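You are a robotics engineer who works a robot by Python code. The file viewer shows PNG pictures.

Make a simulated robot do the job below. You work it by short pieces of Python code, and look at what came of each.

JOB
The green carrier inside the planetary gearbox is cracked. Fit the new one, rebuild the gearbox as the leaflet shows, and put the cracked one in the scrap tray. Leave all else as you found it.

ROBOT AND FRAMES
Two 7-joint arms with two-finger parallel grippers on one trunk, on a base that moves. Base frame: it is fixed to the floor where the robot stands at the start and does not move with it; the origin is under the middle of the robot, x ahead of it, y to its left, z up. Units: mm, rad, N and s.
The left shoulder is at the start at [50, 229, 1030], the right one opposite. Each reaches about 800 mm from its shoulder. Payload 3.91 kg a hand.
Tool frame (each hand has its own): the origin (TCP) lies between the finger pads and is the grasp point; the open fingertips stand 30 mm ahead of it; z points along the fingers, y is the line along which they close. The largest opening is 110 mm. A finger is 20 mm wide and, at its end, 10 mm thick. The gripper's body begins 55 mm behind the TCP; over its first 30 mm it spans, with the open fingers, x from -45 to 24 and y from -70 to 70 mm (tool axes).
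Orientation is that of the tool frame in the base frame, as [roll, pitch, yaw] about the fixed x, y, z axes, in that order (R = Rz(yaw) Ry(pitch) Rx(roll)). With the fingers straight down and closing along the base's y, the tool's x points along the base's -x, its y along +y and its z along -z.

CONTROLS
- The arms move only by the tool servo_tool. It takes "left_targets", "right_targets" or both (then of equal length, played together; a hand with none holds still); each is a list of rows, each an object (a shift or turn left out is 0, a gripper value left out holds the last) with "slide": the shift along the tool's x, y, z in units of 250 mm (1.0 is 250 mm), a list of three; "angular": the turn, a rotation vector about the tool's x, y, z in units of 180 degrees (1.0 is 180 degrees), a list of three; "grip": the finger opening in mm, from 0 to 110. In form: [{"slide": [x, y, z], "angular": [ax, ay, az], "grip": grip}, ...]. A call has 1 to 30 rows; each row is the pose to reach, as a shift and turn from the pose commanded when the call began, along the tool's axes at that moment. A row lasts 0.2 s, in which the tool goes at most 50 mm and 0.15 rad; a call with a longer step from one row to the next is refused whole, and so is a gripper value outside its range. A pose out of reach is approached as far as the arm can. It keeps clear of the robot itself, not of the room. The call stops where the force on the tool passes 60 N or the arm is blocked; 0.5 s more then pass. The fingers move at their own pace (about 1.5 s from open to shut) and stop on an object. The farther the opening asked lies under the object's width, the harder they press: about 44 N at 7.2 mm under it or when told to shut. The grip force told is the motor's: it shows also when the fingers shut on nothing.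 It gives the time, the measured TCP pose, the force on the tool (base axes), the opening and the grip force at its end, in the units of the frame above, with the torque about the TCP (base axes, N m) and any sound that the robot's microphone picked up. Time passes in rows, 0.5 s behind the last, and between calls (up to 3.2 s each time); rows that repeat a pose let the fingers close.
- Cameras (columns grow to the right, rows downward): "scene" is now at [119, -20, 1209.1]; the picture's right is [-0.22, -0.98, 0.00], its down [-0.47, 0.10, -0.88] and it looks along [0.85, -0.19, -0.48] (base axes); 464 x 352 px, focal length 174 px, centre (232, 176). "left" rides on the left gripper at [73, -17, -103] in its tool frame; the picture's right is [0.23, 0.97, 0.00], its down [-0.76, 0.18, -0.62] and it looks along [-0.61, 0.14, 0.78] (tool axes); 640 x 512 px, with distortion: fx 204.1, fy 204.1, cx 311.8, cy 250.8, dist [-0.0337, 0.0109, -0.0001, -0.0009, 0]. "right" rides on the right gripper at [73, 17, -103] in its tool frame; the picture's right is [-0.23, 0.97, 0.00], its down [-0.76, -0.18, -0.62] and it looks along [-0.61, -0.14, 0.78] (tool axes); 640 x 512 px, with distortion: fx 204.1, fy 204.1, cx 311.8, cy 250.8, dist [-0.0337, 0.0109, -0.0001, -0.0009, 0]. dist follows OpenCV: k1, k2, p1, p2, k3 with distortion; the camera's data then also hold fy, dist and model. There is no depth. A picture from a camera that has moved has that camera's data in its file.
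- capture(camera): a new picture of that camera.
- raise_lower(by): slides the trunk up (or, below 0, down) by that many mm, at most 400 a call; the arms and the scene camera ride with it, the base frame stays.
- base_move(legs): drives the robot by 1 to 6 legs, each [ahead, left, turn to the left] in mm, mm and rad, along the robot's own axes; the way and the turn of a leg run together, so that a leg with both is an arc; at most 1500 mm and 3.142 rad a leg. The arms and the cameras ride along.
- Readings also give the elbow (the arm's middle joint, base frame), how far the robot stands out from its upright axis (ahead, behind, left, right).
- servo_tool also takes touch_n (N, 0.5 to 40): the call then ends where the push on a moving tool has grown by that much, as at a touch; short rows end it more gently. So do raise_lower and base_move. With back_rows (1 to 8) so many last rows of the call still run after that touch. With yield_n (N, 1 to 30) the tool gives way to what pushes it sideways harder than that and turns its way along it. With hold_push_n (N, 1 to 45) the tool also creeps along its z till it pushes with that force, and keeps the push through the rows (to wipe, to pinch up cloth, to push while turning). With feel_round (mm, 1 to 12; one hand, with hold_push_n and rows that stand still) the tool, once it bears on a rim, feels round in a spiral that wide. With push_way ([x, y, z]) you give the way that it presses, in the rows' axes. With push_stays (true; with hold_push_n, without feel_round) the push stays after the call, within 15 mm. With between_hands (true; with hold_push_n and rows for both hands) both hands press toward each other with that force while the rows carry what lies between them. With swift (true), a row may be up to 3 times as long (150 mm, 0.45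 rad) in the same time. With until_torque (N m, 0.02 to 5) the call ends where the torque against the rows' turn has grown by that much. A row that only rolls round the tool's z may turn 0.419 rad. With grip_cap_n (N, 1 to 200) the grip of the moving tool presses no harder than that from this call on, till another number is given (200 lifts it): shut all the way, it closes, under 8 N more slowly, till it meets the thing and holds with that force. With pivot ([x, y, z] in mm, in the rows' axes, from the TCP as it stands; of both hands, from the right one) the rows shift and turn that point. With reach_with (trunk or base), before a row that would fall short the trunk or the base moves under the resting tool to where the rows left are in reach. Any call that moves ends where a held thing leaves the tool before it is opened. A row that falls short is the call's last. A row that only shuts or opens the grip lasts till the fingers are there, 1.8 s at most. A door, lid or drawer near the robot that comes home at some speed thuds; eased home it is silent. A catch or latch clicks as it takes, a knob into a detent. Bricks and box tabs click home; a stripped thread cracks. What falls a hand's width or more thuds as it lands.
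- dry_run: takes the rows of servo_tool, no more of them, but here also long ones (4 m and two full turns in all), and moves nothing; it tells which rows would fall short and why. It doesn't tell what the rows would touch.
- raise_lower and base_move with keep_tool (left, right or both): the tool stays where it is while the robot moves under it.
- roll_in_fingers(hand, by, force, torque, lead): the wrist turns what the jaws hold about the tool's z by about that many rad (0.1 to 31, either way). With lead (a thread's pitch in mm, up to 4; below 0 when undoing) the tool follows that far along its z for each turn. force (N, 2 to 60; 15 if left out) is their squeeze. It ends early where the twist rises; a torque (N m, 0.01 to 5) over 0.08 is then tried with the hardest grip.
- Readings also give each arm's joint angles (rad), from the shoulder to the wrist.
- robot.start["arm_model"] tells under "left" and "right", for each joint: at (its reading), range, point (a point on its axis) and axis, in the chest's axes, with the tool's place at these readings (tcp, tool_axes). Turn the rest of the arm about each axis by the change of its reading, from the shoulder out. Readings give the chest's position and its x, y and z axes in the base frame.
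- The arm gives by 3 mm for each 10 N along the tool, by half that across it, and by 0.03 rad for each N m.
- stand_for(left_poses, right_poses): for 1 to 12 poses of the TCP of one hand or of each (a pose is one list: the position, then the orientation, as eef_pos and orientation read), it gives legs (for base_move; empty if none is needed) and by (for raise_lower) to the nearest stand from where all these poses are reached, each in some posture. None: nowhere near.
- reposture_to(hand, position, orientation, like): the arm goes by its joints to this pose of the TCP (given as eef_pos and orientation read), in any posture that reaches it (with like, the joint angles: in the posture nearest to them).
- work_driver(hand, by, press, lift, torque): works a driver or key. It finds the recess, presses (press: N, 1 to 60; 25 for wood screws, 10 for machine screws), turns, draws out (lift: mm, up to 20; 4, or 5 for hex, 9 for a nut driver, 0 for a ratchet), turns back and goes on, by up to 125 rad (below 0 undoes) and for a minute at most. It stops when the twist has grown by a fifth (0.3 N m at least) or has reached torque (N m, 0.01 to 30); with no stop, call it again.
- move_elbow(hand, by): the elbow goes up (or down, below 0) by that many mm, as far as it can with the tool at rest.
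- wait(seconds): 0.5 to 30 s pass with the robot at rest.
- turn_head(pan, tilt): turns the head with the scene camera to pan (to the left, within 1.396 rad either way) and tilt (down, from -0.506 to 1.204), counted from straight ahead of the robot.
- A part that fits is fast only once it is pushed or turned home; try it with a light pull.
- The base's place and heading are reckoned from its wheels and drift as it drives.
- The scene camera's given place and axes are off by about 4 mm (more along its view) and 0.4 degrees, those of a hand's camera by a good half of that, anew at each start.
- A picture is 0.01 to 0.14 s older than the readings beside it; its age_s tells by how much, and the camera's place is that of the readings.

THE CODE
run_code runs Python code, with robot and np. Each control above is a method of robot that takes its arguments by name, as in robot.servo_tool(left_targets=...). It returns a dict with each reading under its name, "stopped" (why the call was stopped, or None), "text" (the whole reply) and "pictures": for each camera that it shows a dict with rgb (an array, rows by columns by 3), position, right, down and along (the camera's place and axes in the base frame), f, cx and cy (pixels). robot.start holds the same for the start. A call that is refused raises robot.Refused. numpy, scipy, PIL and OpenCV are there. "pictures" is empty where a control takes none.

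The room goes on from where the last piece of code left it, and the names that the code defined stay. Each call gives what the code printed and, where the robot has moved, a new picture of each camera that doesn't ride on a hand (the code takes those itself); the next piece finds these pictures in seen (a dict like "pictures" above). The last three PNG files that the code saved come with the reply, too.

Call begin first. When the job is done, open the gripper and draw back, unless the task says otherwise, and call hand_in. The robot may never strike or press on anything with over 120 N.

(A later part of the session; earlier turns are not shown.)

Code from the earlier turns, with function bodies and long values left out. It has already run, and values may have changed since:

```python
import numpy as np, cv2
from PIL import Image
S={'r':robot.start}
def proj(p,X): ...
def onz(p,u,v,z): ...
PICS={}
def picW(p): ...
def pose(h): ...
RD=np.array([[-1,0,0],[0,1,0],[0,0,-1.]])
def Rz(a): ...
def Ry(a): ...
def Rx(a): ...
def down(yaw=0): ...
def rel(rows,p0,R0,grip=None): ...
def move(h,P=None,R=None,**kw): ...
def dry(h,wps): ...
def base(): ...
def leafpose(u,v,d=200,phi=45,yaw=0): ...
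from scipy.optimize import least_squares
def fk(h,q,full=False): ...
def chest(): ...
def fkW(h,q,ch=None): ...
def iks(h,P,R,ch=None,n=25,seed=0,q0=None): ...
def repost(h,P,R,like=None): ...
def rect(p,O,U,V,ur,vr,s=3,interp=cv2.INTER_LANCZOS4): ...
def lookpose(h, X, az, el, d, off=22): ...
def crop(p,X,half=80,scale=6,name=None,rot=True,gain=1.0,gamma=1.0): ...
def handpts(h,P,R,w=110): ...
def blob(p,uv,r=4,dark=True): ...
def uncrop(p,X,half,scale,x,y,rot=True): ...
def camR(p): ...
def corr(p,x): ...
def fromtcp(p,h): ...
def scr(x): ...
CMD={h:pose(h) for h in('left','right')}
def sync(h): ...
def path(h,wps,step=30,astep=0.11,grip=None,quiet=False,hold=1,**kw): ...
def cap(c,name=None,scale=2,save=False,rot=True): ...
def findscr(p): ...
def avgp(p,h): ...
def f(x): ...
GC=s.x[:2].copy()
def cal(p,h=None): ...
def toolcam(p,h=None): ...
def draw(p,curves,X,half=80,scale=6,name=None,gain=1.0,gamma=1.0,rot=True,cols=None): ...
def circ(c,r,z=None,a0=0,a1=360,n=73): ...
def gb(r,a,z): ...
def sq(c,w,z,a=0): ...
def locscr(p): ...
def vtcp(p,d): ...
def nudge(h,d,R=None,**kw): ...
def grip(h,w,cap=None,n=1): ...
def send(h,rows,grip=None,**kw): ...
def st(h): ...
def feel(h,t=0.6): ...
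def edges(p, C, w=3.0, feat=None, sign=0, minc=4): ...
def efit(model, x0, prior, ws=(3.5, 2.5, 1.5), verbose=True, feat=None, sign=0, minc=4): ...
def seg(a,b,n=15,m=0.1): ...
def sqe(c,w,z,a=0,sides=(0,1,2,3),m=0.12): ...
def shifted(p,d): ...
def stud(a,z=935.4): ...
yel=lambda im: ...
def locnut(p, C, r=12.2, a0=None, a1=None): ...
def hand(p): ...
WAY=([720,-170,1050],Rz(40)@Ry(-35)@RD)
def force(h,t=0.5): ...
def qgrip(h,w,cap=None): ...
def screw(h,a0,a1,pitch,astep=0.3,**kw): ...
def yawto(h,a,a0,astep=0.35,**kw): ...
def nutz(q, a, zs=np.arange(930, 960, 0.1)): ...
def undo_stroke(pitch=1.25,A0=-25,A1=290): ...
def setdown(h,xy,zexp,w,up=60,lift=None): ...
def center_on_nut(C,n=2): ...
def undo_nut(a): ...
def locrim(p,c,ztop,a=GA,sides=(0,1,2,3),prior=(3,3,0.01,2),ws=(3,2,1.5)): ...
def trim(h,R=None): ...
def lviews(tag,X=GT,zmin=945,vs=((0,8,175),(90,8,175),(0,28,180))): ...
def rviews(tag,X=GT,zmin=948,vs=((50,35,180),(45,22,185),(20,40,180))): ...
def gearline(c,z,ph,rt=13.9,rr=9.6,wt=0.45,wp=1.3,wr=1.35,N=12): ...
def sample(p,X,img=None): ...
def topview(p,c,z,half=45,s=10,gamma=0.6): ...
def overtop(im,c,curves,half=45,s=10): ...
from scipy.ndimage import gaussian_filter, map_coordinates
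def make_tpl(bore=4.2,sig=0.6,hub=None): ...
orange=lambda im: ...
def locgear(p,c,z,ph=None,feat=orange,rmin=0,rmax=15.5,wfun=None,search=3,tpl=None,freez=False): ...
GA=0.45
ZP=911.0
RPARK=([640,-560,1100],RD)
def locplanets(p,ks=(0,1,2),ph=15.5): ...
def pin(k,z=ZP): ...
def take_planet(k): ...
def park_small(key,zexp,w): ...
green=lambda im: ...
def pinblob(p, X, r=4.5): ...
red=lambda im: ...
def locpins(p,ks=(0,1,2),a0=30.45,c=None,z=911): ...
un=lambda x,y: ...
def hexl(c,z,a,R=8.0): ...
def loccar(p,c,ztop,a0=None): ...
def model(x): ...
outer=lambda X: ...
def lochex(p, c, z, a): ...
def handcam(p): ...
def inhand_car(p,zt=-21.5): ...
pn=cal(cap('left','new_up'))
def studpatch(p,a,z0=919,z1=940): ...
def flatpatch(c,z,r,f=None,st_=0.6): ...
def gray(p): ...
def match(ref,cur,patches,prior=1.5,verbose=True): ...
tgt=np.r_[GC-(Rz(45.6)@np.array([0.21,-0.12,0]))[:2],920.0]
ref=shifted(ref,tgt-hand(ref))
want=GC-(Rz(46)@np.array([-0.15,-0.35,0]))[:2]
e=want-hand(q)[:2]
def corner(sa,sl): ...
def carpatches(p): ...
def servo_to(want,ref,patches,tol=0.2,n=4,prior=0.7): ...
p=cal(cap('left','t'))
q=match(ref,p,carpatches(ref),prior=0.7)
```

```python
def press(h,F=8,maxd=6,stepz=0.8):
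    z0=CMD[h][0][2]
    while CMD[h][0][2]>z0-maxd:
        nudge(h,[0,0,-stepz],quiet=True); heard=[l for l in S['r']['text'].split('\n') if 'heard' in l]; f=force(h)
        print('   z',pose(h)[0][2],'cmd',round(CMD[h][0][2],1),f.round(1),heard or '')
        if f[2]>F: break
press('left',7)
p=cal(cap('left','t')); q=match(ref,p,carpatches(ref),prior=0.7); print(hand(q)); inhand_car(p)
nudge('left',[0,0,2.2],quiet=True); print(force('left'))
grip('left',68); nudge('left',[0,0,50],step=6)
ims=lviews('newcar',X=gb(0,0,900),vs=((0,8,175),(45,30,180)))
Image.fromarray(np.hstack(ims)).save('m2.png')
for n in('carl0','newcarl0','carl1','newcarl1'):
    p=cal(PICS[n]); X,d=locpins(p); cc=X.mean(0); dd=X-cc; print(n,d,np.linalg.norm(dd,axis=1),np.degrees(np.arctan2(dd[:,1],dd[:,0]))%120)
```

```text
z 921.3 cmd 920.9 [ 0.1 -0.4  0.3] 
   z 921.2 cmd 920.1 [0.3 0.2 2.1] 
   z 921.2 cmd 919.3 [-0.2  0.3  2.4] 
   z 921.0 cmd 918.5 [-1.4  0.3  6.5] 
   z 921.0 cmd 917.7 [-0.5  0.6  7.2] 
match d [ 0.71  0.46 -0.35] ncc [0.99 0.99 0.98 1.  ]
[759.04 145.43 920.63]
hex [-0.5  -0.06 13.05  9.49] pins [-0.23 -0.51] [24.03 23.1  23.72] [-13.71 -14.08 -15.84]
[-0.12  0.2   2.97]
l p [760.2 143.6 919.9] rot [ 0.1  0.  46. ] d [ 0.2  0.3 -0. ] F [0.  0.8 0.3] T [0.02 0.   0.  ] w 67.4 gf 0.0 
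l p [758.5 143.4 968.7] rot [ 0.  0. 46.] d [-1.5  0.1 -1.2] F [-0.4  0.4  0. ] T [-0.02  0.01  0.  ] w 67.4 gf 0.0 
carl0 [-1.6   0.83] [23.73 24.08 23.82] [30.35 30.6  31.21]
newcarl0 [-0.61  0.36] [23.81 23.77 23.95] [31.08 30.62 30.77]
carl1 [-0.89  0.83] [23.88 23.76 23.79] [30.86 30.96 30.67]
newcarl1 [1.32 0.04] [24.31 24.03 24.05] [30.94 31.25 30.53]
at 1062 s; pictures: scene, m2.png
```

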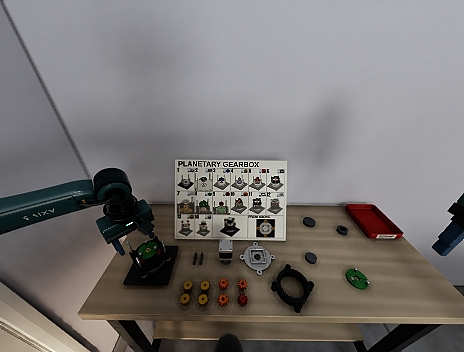

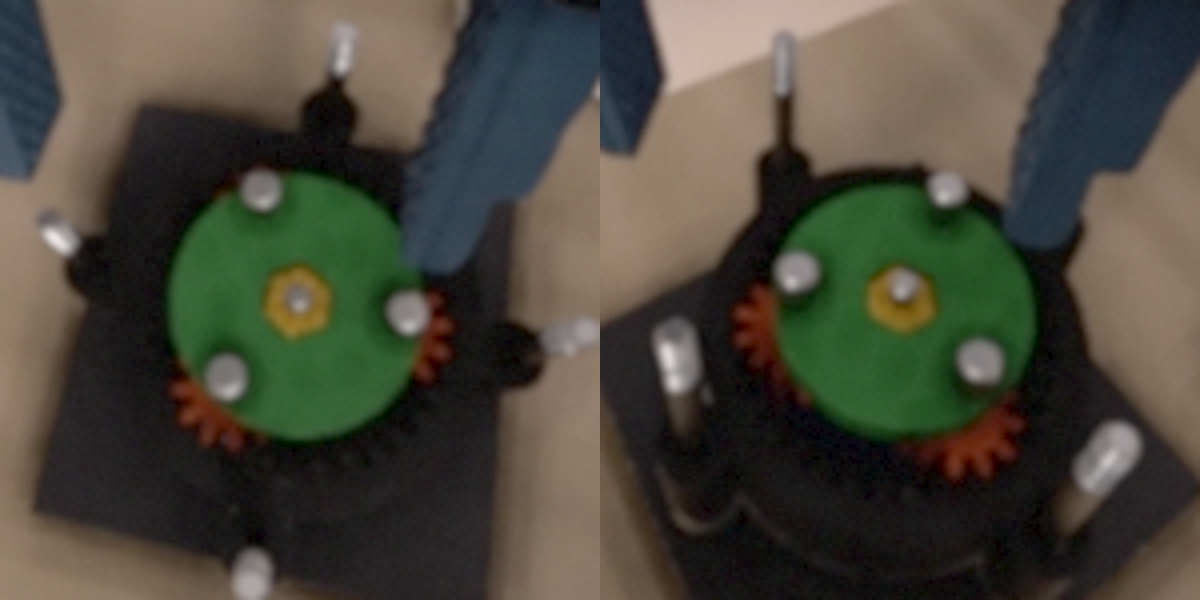

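```python
def goto_above(xy,z,yaw,w,ztravel=1000):
    path('left',[([*CMD['left'][0][:2],max(ztravel,CMD['left'][0][2])],None),([xy[0],xy[1],ztravel],down(yaw))],grip=w,quiet=True)
    move('left',[xy[0],xy[1],z],step=12,quiet=True); trim('left')
goto_above((654.3,-144.6),885,0,32)
for k in range(2):
    p=cal(cap('left','t')); g=locgear(p,(654.3,-144.6),832.3,0.0,feat=red,rmin=9); e=g[:2]-hand(p)[:2]; print(g,e,hand(p))
    nudge('left',[e[0]*0.8,e[1]*0.8,-5],quiet=True)
qgrip('left',24)
r=nudge('left',[0,0,-16],step=1,touch_n=3); assert r['stopped']
nudge('left',[0,0,1.0],quiet=True); grip('left',0,cap=15)
r=nudge('left',[0,0,20],step=3)
p=cal(cap('left','sun2'))
Image.fromarray(np.hstack([np.array(crop(handcam(cal(PICS[n])),[0,0,-30],30,12,gamma=0.5)) for n in('sun_up','sun2')])).save('m.png')
```

```text
[ 654.   -143.98    0.6     0.35] [ 2.45 -1.42] [ 651.55 -142.55  884.87]
[ 654.14 -144.39    0.04    0.32] [-0.2  -0.46] [ 654.34 -143.93  879.92]
l p [ 655.  -144.5  862.8] rot [ 0.2  0.2 -0. ] d [-1.1  1.6  0. ] F [-0.6  0.8 -0.1] T [-0.02 -0.01  0.05] w 24.1 gf 0.0 ['stopped in row 15 (left hand) TOUCH']
l p [ 654.8 -143.9  865.7] rot [ 0.2  0.2 -0. ] d [-1.3  2.2  1.9] F [-0.4  0.5  3.1] T [ 0.01 -0.   -0.02] w 13.5 gf 12.3 
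l p [ 654.1 -146.8  884.3] rot [ 0.2  0.2 -0. ] d [-2.  -0.7  0.5] F [ 0.2 -0.9 -0.3] T [-0.02  0.03  0.01] w 13.5 gf 12.8
at 1078 s; pictures: scene, m.png
```

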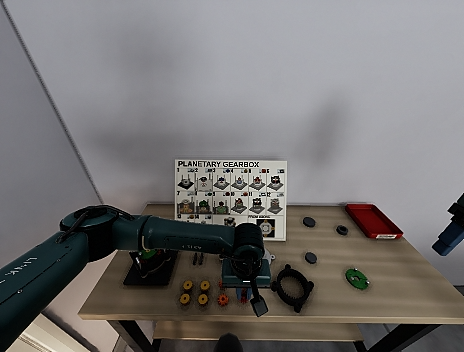

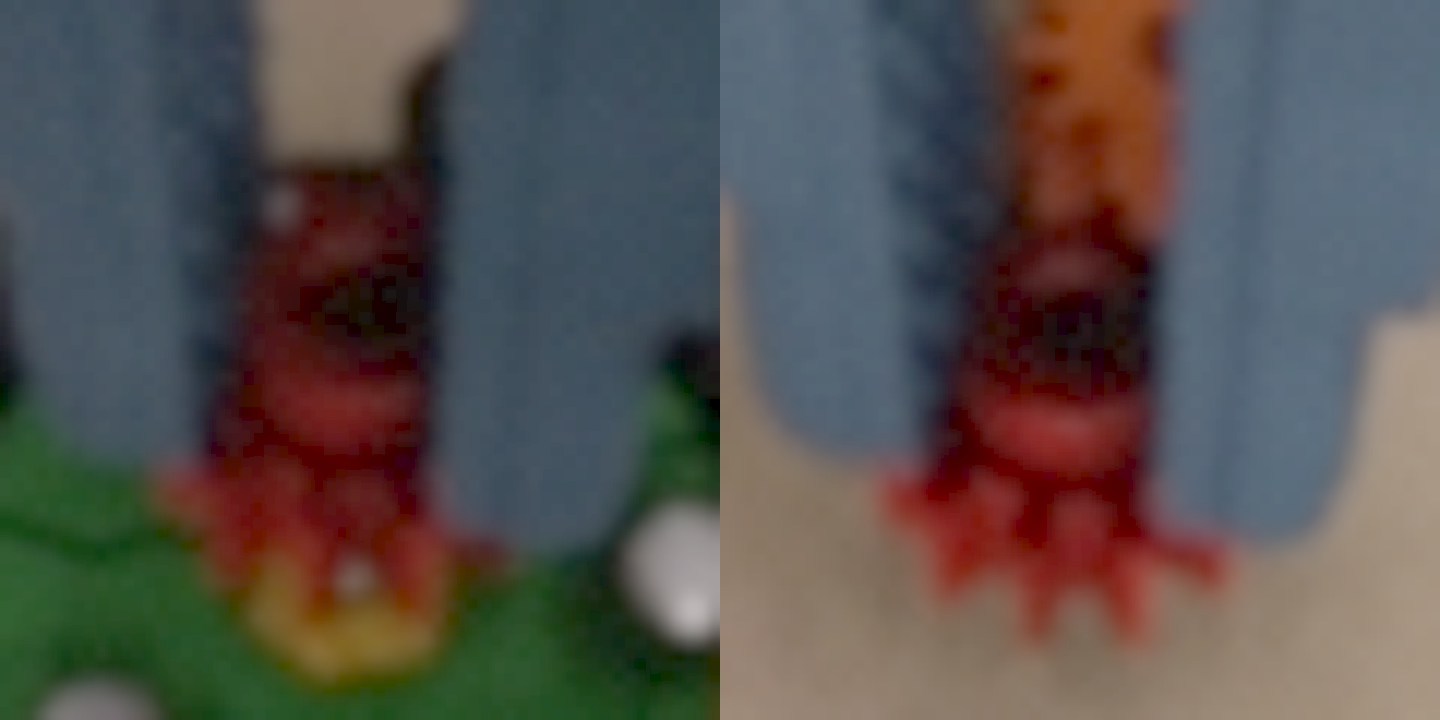

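```python
goto_above(GC,958,0.4,None)
refS=cal(PICS['sun_grasp']); print(hand(refS))
X,d=locpins(refS,ks=(1,2)); print('ref pins',d)
p=cal(cap('left','t')); X,d=locpins(p,ks=(1,2)); print('now pins',d,hand(p))
OB3=lookpose('right',gb(0,0,910),82,78,270,off=16); print(handpts('right',*OB3).round()[[0,3,4,7,8,10,14,15]])
path('right',[([700,-350,1080],RD),WAY,OB3])
q=cal(cap('right','ob')); crop(q,gb(0,0,912),36,14,'m',gamma=0.6);
p=cal(cap('left','t')); crop(p,gb(0,0,912),50,9,'m2',gamma=0.6);
```

```text
[757.07 146.15 942.5 ]
ref pins [-1.85  0.52]
now pins [-0.48  0.39] [757.66 146.93 958.7 ]
[[ 825.   27.  977.]
 [ 696.   45.  977.]
 [ 824.   18.  959.]
 [ 695.   36.  959.]
 [ 832.  -33. 1048.]
 [ 673.  -11. 1048.]
 [ 720. -129.  942.]
 [ 724. -101.  956.]]
r p [753.7   4.3 981.7] rot [  0.1 -62.   81.9] d [-2.5 -1.2 -0.5] F [-0.3 -0.4 -0.4] T [ 0.01 -0.01  0.01] w 72.4 gf 0.0
at 1088 s; pictures: scene, m.png, m2.png
```

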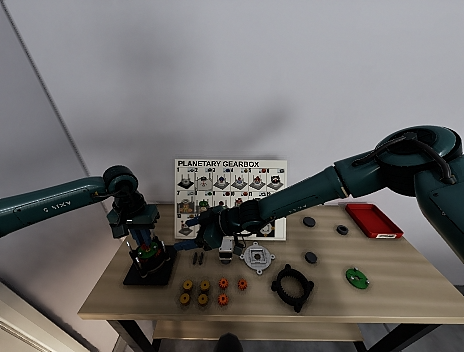

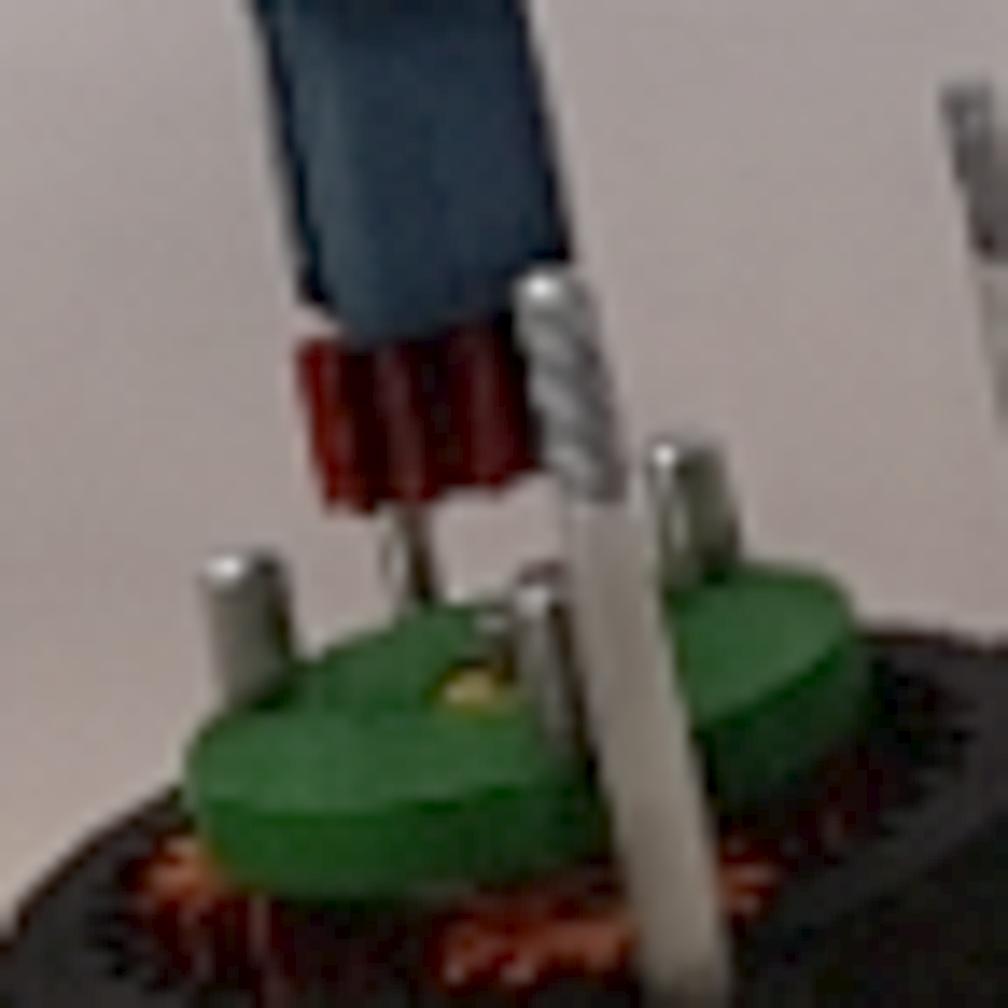

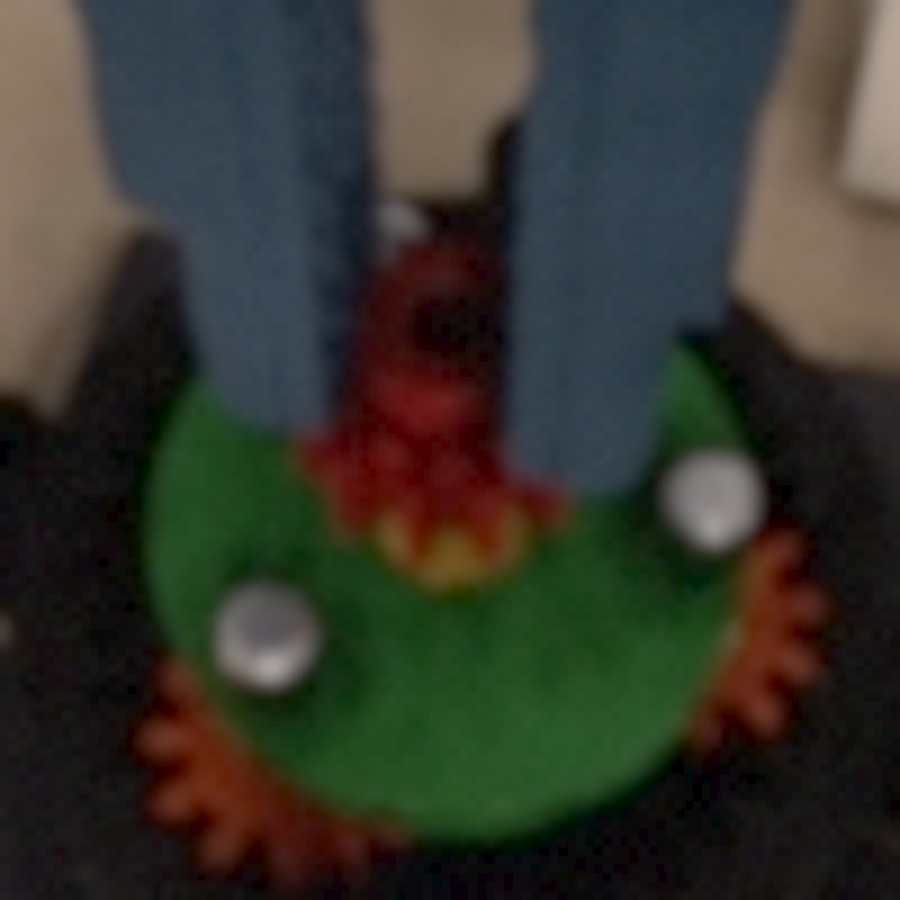

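```python
def sideview(q,c,zr,half=35,s=14,gamma=0.6,marks=()):
    v=np.array(c[:2])-q['position'][:2]; v/=np.linalg.norm(v); U=np.array([v[1],-v[0],0])
    im=rect(q,np.array([c[0],c[1],0.]),U,np.array([0,0,1.]),(-half,half),zr,s,cv2.INTER_CUBIC)
    im=((im/255.)**gamma*255).astype(np.uint8).copy()
    for m in marks: cv2.line(im,(int((m+half)*s),0),(int((m+half)*s),im.shape[0]),(0,255,255),1)
    return im,U
OB3=lookpose('right',gb(0,0,910),66,80,262,off=16)
move('right',*OB3,quiet=True)
nudge('left',[0.0,-1.0,-3],quiet=True)
q=cal(cap('right','ob')); im,U=sideview(q,GC,(885,940),marks=(-14,0,14)); print(U); Image.fromarray(im).save('m.png')
p=cal(cap('left','t')); X,d=locpins(p,ks=(1,2)); print('now pins',d,hand(p),'rel',hand(p)[:2]-GC-d)
print('ref rel',hand(refS)[:2]-GC-locpins(refS,ks=(1,2))[1])
```

```text
[ 0.91 -0.41  0.  ]
now pins [-0.32  0.09] [758.18 145.   956.56] rel [-0.22 -0.5 ]
ref rel [0.21 0.22]
at 1090 s; pictures: scene, m.png
```

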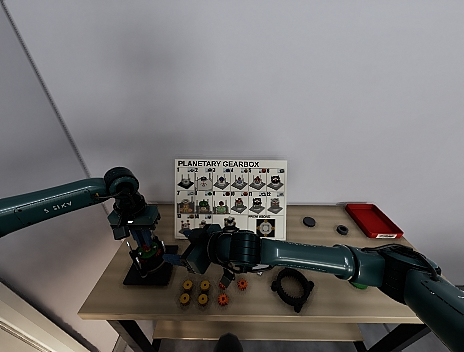

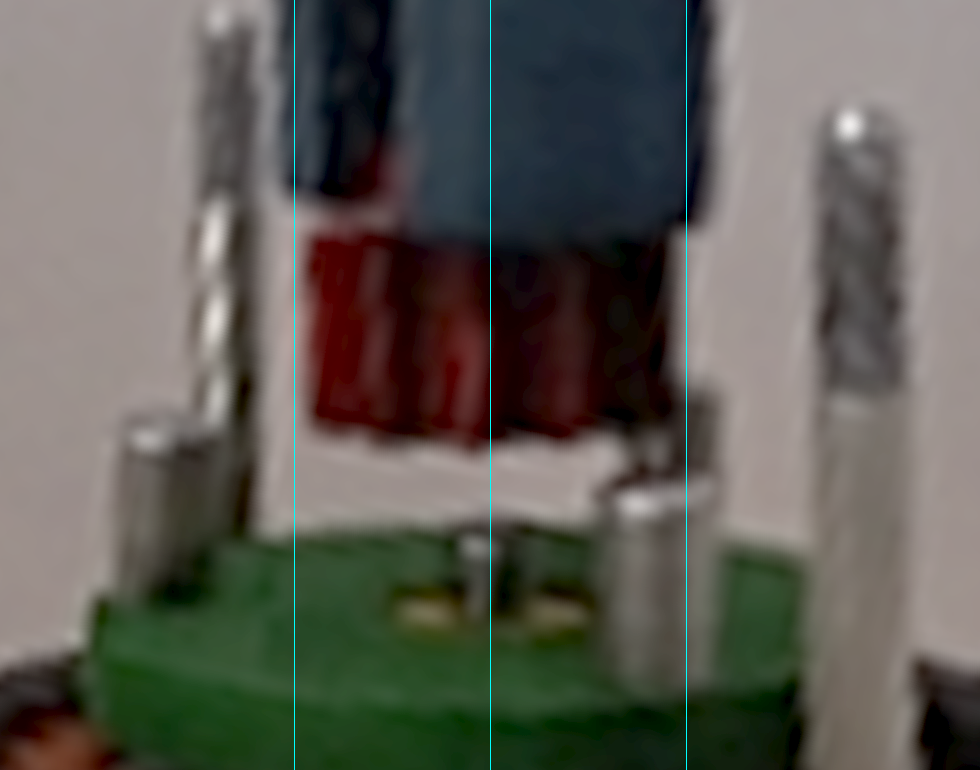

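```python
nudge('left',[0.5,0.5,-5],step=2,quiet=True)
p=cal(cap('left','t')); X,d=locpins(p,ks=(1,2)); relp=hand(p)[:2]-GC-d; print(relp,hand(p))
e=np.array([0.2,0.15])-relp
if np.linalg.norm(e)>0.35: nudge('left',[e[0]*0.7,e[1]*0.7,0],quiet=True)
r=nudge('left',[0,0,-11],step=0.7,touch_n=3)
q=cal(cap('right','ob')); im,U=sideview(q,GC,(885,940),marks=(-14,0,14)); Image.fromarray(im).save('m.png')
p=cal(cap('left','t')); X,d=locpins(p,ks=(1,2)); print(hand(p)[:2]-GC-d,hand(p))
```

```text
[-0.16 -0.26] [759.66 145.24 951.33]
l p [757.4 145.7 943.1] rot [-0.   0.   0.3] d [-2.1  0.5  0. ] F [-0.4 -0.3  0.8] T [ 0.01 -0.01  0.02] w 13.5 gf 12.5 ['stopped in row 15 (left hand) TOUCH']
[-0.02  0.07] [758.09 146.59 943.34]
at 1095 s; pictures: scene, m.png
```

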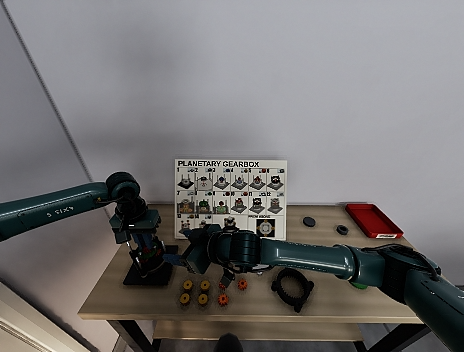

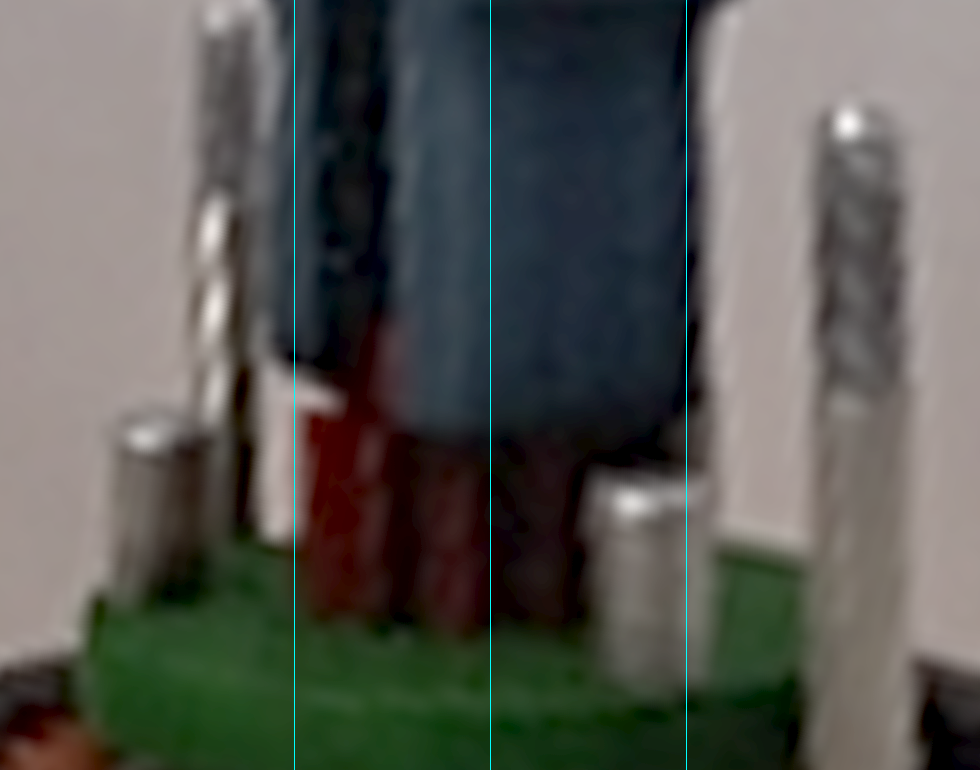

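```python
press('left',4,maxd=3)
nudge('left',[0,0,1.5],quiet=True)
grip('left',24); nudge('left',[0,0,35],step=5,quiet=True)
path('right',[WAY,([700,-350,1080],RD),RPARK],grip=110,quiet=True)
qgrip('left',80)
ims=lviews('sunB',X=gb(0,0,900),vs=((0,8,175),(0,30,180)))
Image.fromarray(np.hstack(ims)).save('m2.png')
for n in('sunl0','sunBl0','sunl1','sunBl1'):
    p=cal(PICS[n]); X,d=locpins(p); cc=X.mean(0); dd=X-cc; g=locgear(p,GC,911,0.5,feat=red,rmin=9.0); print(n,g[:2]-cc[:2],g[2:],np.degrees(np.arctan2(dd[:,1],dd[:,0]))%120)
```

```text
z 943.0 cmd 942.3 [-0.1 -0.1  2.7] 
   z 942.9 cmd 941.5 [0.1 0.2 4.5] 
l p [758.3 145.4 942.2] rot [-0.   0.   0.3] d [-1.2  0.2 -0.8] F [-0.2 -0.1  0.3] T [0.01 0.01 0.02] w 24.3 gf 0.1 
sunl0 [0.32 0.24] [0.34 0.09] [29.85 30.2  30.2 ]
sunBl0 [-0.29 -0.32] [0.03 0.1 ] [30.64 30.87 31.48]
sunl1 [0.59 0.03] [0.44 0.2 ] [29.89 29.96 29.85]
sunBl1 [-0.16 -0.58] [0.25 0.2 ] [30.32 31.09 30.35]
at 1109 s; pictures: scene, m2.png
```

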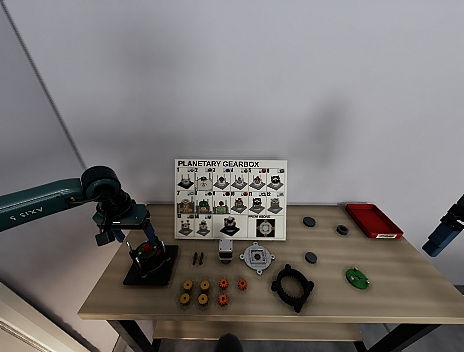

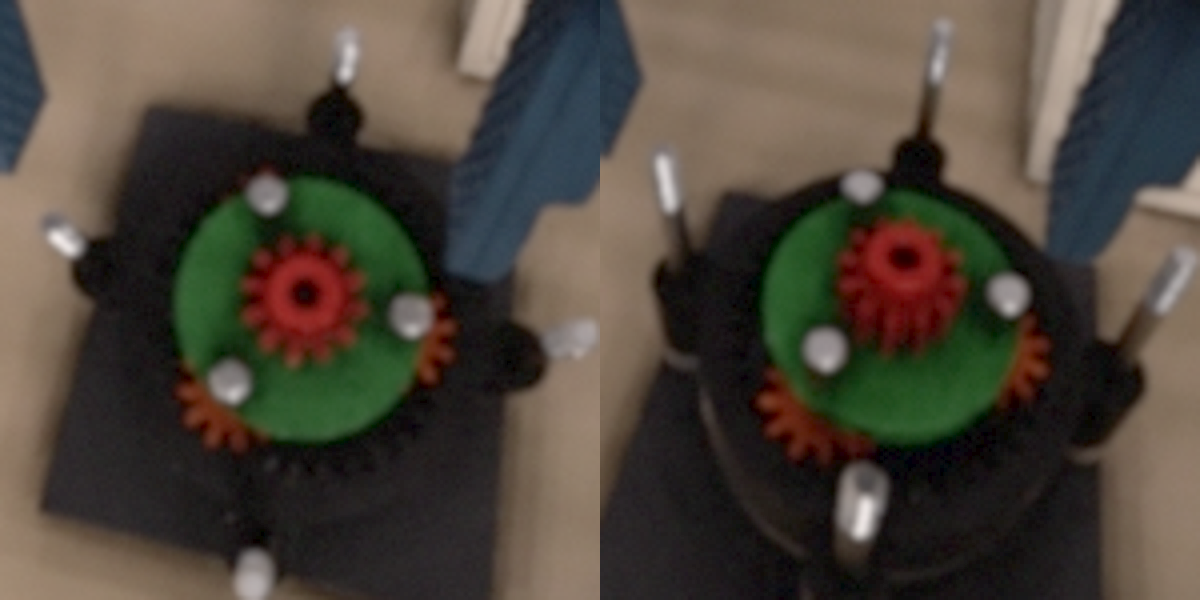

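```python
CA=30.7
def pin(k,z=ZP): return gb(24,CA+120*k,z)
PXY={0:(694.8,-145.4),1:(696.4,-90.0),2:(654.8,-89.4)}
def inhand_gear(p,zt):
    q=handcam(p); q['h']='left'
    return locgear(q,[0,0],zt,15,wfun=lambda X:((np.abs(X[:,1])<9.5)).astype(float),search=1.5,rmax=11.5)
def pick_planet(k):
    goto_above(PXY[k],872,0,36)
    for i in range(2):
        p=cal(cap('left','t')); g=locgear(p,PXY[k],832.5,15); e=g[:2]-hand(p)[:2]; print(g,e,hand(p)); assert np.linalg.norm(e)<4
        nudge('left',[e[0]*0.8,e[1]*0.8,-6],down(g[2]-15),quiet=True)
    r=nudge('left',[0,0,-16],step=1,touch_n=3); assert r['stopped']
    nudge('left',[0,0,2.0],quiet=True)
    p=cal(cap('left','t')); zt=832.5-hand(p)[2]; g=locgear(p,PXY[k],832.5,15); print('before closing',g[:2]-hand(p)[:2],zt)
    grip('left',0,cap=15); z=pose('left')[0][2]
    nudge('left',[0,0,25],step=4,quiet=True)
    p=cal(cap('left','plh%d'%k)); return p
def others(p,k,placed):
    ds=[]
    for j in range(3):
        if j==k: continue
        if j in placed: ds.append(locgear(p,pin(j),ZP,15.3)[:2]-pin(j)[:2])
        else: ds.append(onz(p,*pinblob(p,pin(j)),ZP)[:2]-pin(j)[:2])
    return np.array(ds)
for k in(0,1,2): print('ref',k,inhand_gear(cal(PICS['pl%d_up'%k]),-18.7))
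p=pick_planet(0); print(inhand_gear(p,-18.7))
goto_above(pin(0),948,CA,None)
p=cal(cap('left','t')); ds=others(p,0,[]); print(ds,hand(p)[:2]-pin(0)[:2]-ds.mean(0),hand(p)); print(inhand_gear(p,-18.7))
r0=cal(PICS['pl0_grasp']); ds=others(r0,0,[1,2]); print('ref',ds,hand(r0)[:2]-pin(0)[:2]-ds.mean(0))
Image.fromarray(np.hstack([np.array(crop(handcam(cal(PICS[n])),[0,0,-30],60,6,gamma=0.6)) for n in('pl0_up','t')])).save('m.png')
```

```text
ref 0 [-0.39  0.1  13.63  0.25]
ref 1 [ 1.5   0.03 16.29  0.28]
ref 2 [ 0.93  0.35 14.82  0.4 ]
[ 694.75 -144.88   15.18    0.2 ] [2.15 0.78] [ 692.61 -145.66  872.75]
[ 695.77 -145.48   14.7     0.21] [ 0.3  -1.14] [ 695.48 -144.35  866.7 ]
l p [ 695.  -144.4  850.5] rot [-0.3  0.  -0.5] d [-1.7  1.3  0. ] F [-0.6 -0.8  0.1] T [-0.01 -0.01  0.05] w 36.5 gf 0.0 ['stopped in row 14 (left hand) TOUCH']
before closing [ 0.4  -0.59] -19.733636780112192
l p [ 696.6 -145.9  852.1] rot [-0.  -0.1 -0.4] d [-0.2 -0.2 -0.4] F [-0.2 -1.  -0.9] T [ 0.    0.   -0.01] w 25.8 gf 12.8 
[ 0.18 -0.19 24.46  0.42]
[[-0.61 -1.15]
 [-0.5  -0.99]] [0.16 0.6 ] [778.96 157.2  947.79]
[-0.39 -0.03 14.96  0.24]
ref [[-0.14 -0.47]
 [-0.31 -0.82]] [ 0.71 -0.53]
at 1130 s; pictures: scene, m.png
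```

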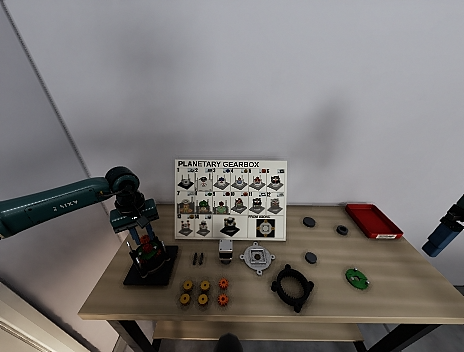

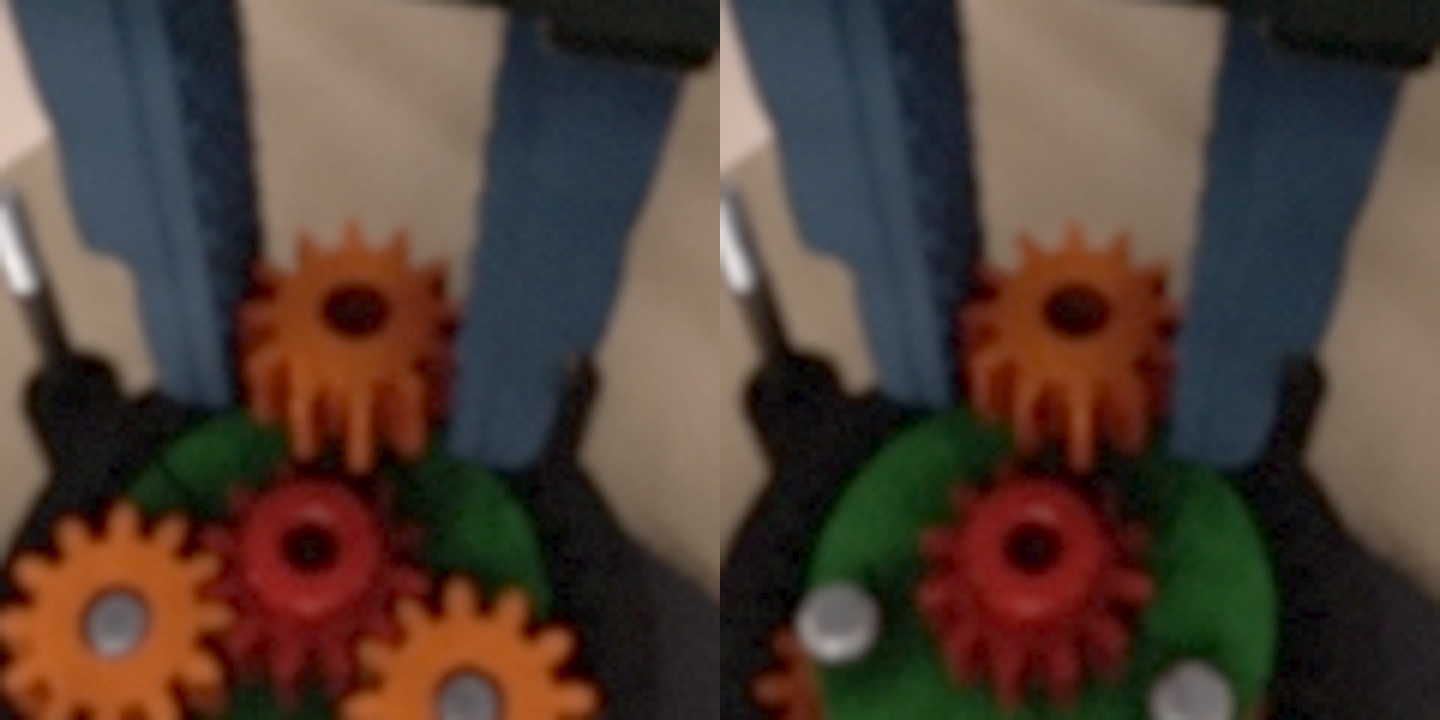

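```python
def place_planet(k,placed,off,yaw):
    want=-(Rz(yaw)@np.r_[off,0])[:2]
    for i in range(4):
        p=cal(cap('left','t')); ds=others(p,k,placed); rl=hand(p)[:2]-pin(k)[:2]-ds.mean(0); e=want-rl; print('  rel',rl,'err',e,ds.ravel(),hand(p)[2].round(1))
        assert np.linalg.norm(e)<4
        if np.linalg.norm(e)<0.35 and i>0: break
        nudge('left',[e[0]*0.7,e[1]*0.7,944.5-hand(p)[2] if i==0 else 0],quiet=True)
    r=nudge('left',[0,0,-18],step=0.8,touch_n=3)
    p=cal(cap('left','t')); ds=others(p,k,placed); print('  rel',hand(p)[:2]-pin(k)[:2]-ds.mean(0),hand(p)); crop(handcam(p),[0,0,-30],60,7,'m',gamma=0.6)
    return hand(p)[2]
z=place_planet(0,[],[-0.39,0.0],CA)
```

```text
rel [0.16 0.6 ] err [ 0.17 -0.4 ] [-0.62 -1.14 -0.5  -0.99] 947.8
  rel [0.19 1.11] err [ 0.15 -0.91] [-0.86 -0.65 -0.71 -0.68] 943.6
  rel [ 0.38 -0.03] err [-0.04  0.23] [-0.15 -1.1  -0.17 -0.94] 943.4
l p [780.4 157.7 930.7] rot [-0.   0.2 30.5] d [0.8 1.  0. ] F [-0.8  0.   0.9] T [ 0.03 -0.01 -0.03] w 25.8 gf 12.6 ['stopped in row 21 (left hand) TOUCH']
  rel [0.63 0.7 ] [780.6  158.3  930.94]
at 1136 s; pictures: scene, m.png
```

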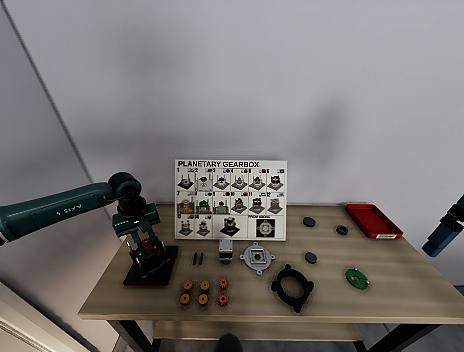

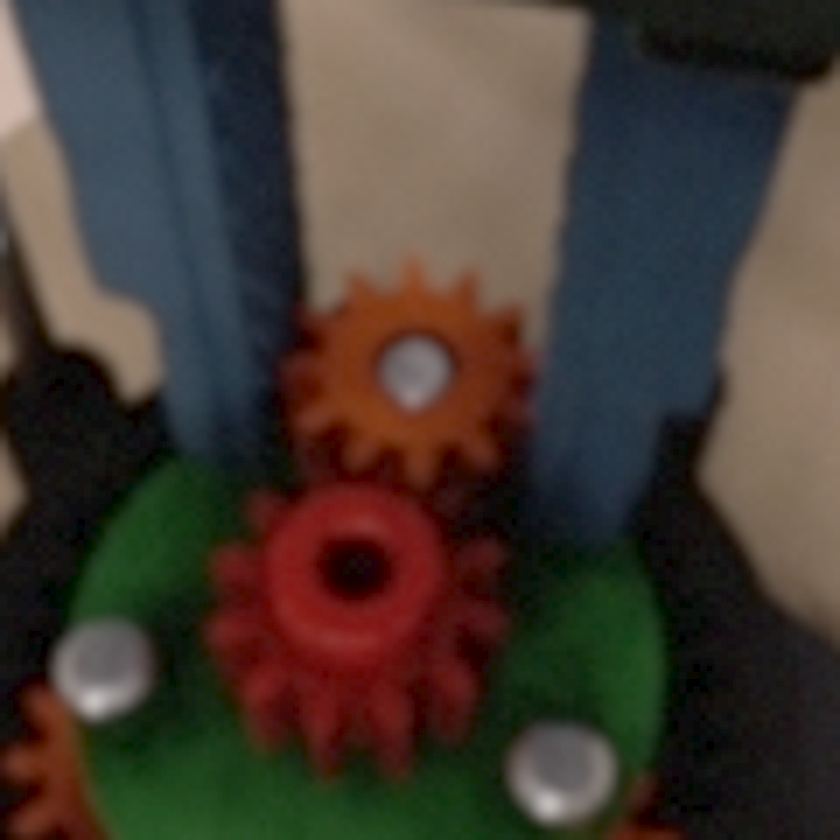

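```python
def finish_planet():
    press('left',3.5,maxd=3); nudge('left',[0,0,1.2],quiet=True)
    qgrip('left',35); nudge('left',[0,0,30],step=4,quiet=True)
    p=cal(cap('left','t')); return p
p=finish_planet(); print(locgear(p,pin(0),ZP),locgear(p,GC,911,0.5,feat=red,rmin=9.0))
def do_planet(k,placed):
    pick_planet(k); yaw=CA+120*k
    nudge('left',[0,0,1000-CMD['left'][0][2]],step=20,quiet=True)
    move('left',[pin(k)[0],pin(k)[1],1000],down(0),quiet=True); yawto('left',yaw,0,astep=0.25)
    move('left',[pin(k)[0],pin(k)[1],950],step=10,quiet=True); trim('left')
    p=cal(cap('left','t')); g=inhand_gear(p,-18.7); print('in hand',g)
    crop(handcam(p),[0,0,-30],60,7,'m2',gamma=0.6)
    return g
g=do_planet(1,[0])
```

```text
z 930.6 cmd 929.9 [ 0.3 -0.2  2.5] 
   z 930.3 cmd 929.1 [0.2 0.9 4.4] 
[779.13 157.06  15.38   0.13] [757.01 143.76  29.44   0.26]
[696.72 -88.19  15.04   0.15] [1.51 0.21] [695.21 -88.4  871.12]
[697.55 -88.97  15.16   0.17] [0.16 0.38] [697.38 -89.35 866.02]
l p [697.5 -89.5 849.4] rot [ 0.1 -0.1 -0.4] d [-0.2  0.   0. ] F [-0.3 -0.6  0.2] T [-0.03  0.02 -0.01] w 35.9 gf 0.1 ['stopped in row 13 (left hand) TOUCH']
before closing [0.2 0.1] -19.32563220729685
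l p [697.8 -89.8 851.6] rot [ 0.1 -0.1 -0.4] d [ 0.1 -0.3  0.2] F [-0.7  0.9  0.4] T [-0.03 -0.    0.01] w 25.7 gf 12.3 
in hand [-0.26  0.26 17.99  0.3 ]
at 1164 s; pictures: scene, m2.png
```

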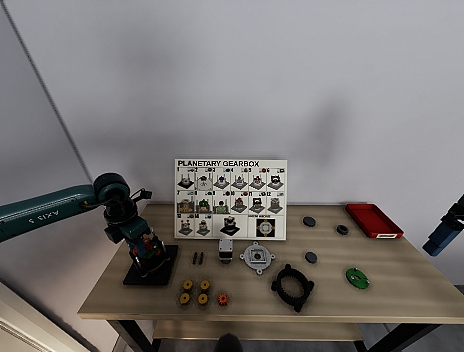

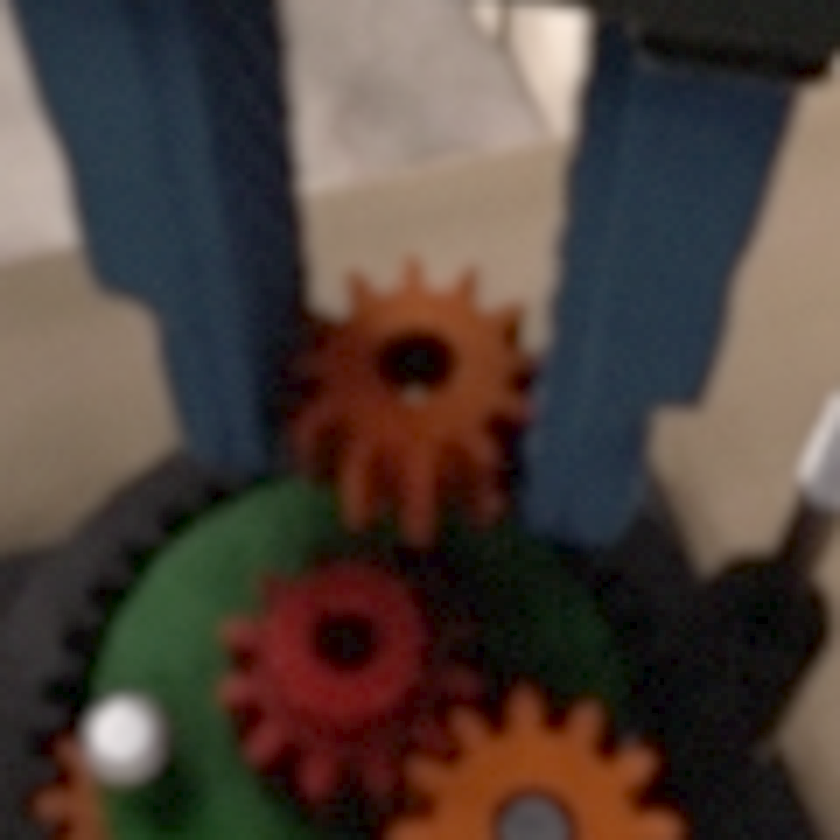

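```python
z=place_planet(1,[0],[-0.3,0.0],CA+120)
```

```text
rel [0.11 1.29] err [-0.38 -1.15] [ 0.83 -1.11  0.78 -1.32] 950.6
  rel [ 0.16 -0.01] err [-0.43  0.16] [ 0.81 -0.86  0.82 -1.23] 945.7
  rel [-1.13 -0.07] err [0.87 0.22] [ 0.81 -0.05  0.98 -0.17] 944.9
  rel [ 0.15 -0.06] err [-0.41  0.21] [ 0.65 -0.37  0.68 -0.61] 945.0
l p [738.5 156.6 930.8] rot [  0.4  -0.5 150.9] d [ 0.9 -0.1  0. ] F [ 0.1 -0.1  0.4] T [-0.03  0.02 -0.04] w 25.7 gf 12.4 ['stopped in row 21 (left hand) TOUCH']
  rel [0.55 0.2 ] [738.66 156.82 930.5 ]
at 1171 s; pictures: scene, m.png
```

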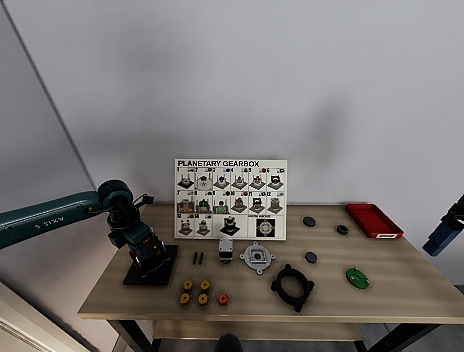

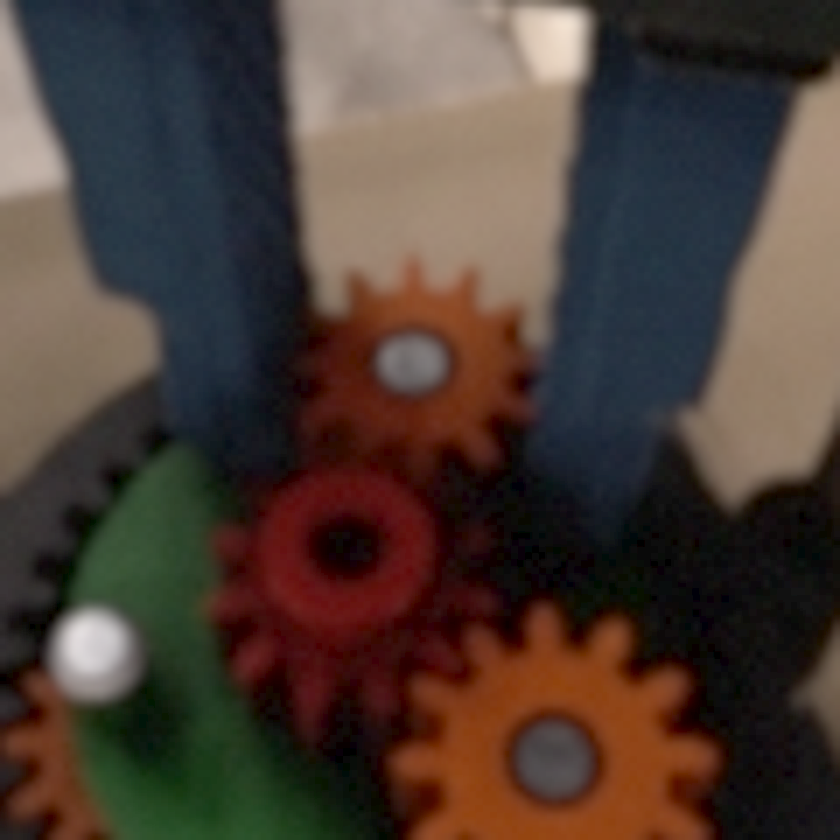

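```python
p=finish_planet(); print(locgear(p,pin(1),ZP),locgear(p,pin(0),ZP),locgear(p,GC,911,0.5,feat=red,rmin=9.0))
nudge('left',[0,0,1000-CMD['left'][0][2]],step=20,quiet=True); yawto('left',0,CA+120,astep=0.25)
g=do_planet(2,[0,1])
```

```text
z 930.6 cmd 930.0 [-0.   0.4  2.1] 
   z 930.5 cmd 929.2 [-0.3  0.4  4.5] 
[737.73 156.83  16.57   0.26] [779.53 157.03  14.81   0.07] [758.51 143.89  29.18   0.55]
[654.57 -89.74  15.27   0.15] [-3.92 -0.08] [658.49 -89.66 871.85]
[653.58 -89.95  15.87   0.19] [-0.03  0.07] [653.61 -90.03 866.3 ]
l p [653.9 -90.5 850.4] rot [-0.3  0.3  1.2] d [ 2.2 -1.   0. ] F [-0.3 -0.3  0.4] T [0.04 0.02 0.01] w 35.8 gf 0.3 ['stopped in row 13 (left hand) TOUCH']
before closing [ 0.4  -0.47] -18.69045223236708
l p [653.5 -89.6 851.8] rot [-0.3  0.4  1.2] d [ 1.8 -0.2 -0.6] F [-0.2  0.6 -0.3] T [-0.04  0.01  0.01] w 25.6 gf 13.3 
in hand [ 0.15 -0.16 14.89  0.43]
at 1206 s; pictures: scene, m2.png
```

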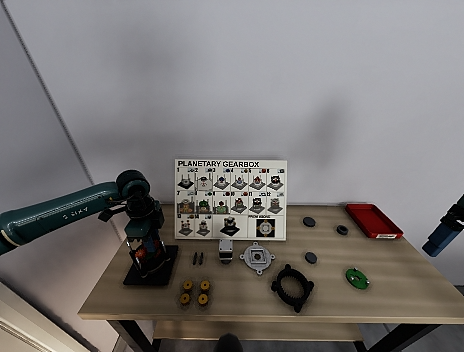

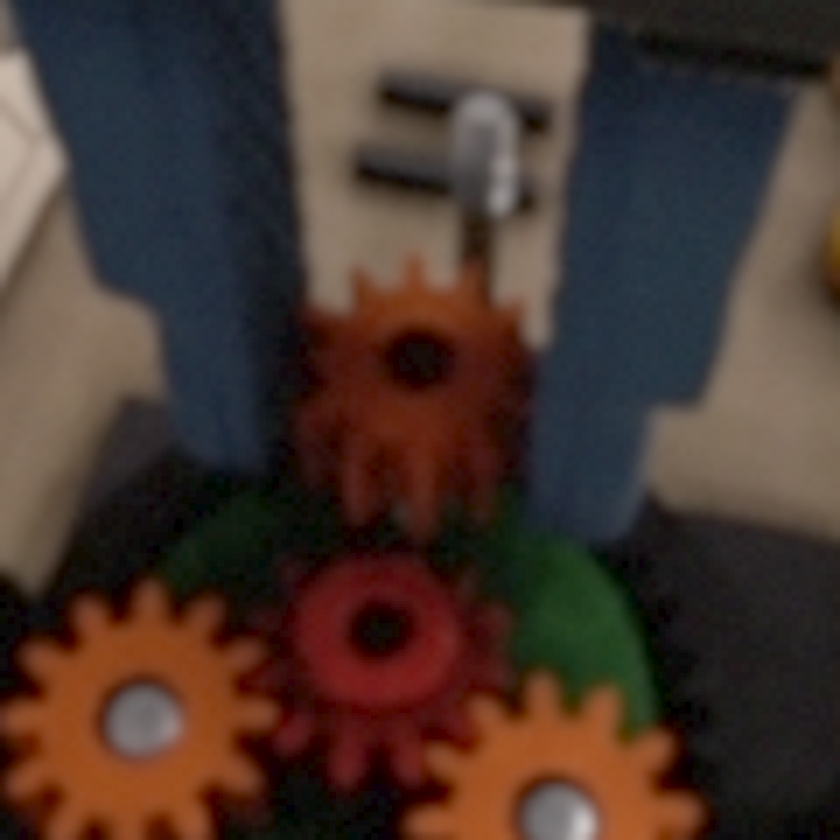

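```python
p=cal(cap('left','t')); ds=others(p,2,[0,1]); rl=hand(p)[:2]-pin(2)[:2]-ds.mean(0); print(rl,ds)
nudge('left',[-rl[0]*0.9,-rl[1]*0.9,0],quiet=True)
z=place_planet(2,[0,1],[0.15,0.0],CA+240)
```

```text
[0.45 0.78] [[ 0.69 -0.65]
 [ 0.43 -0.23]]
  rel [0.58 0.77] err [-0.59 -0.62] [ 0.62 -0.66  0.37 -0.3 ] 948.8
  rel [-0.27  0.39] err [ 0.27 -0.24] [ 0.19 -0.41  0.06 -0.07] 944.3
  rel [-0.23 -0.68] err [0.23 0.83] [ 0.65 -0.18  0.55  0.18] 944.2
  rel [-0.23 -0.66] err [0.23 0.81] [ 0.65 -0.21  0.55  0.16] 944.3
l p [760.3 121.6 930.9] rot [  0.    0.2 -89.4] d [1.6 0.4 0. ] F [-0.3 -0.3 -0.4] T [-0.02  0.01  0.  ] w 25.6 gf 12.8 ['stopped in row 21 (left hand) TOUCH']
  rel [0.16 0.71] [760.28 122.21 930.35]
at 1213 s; pictures: scene, m.png
```

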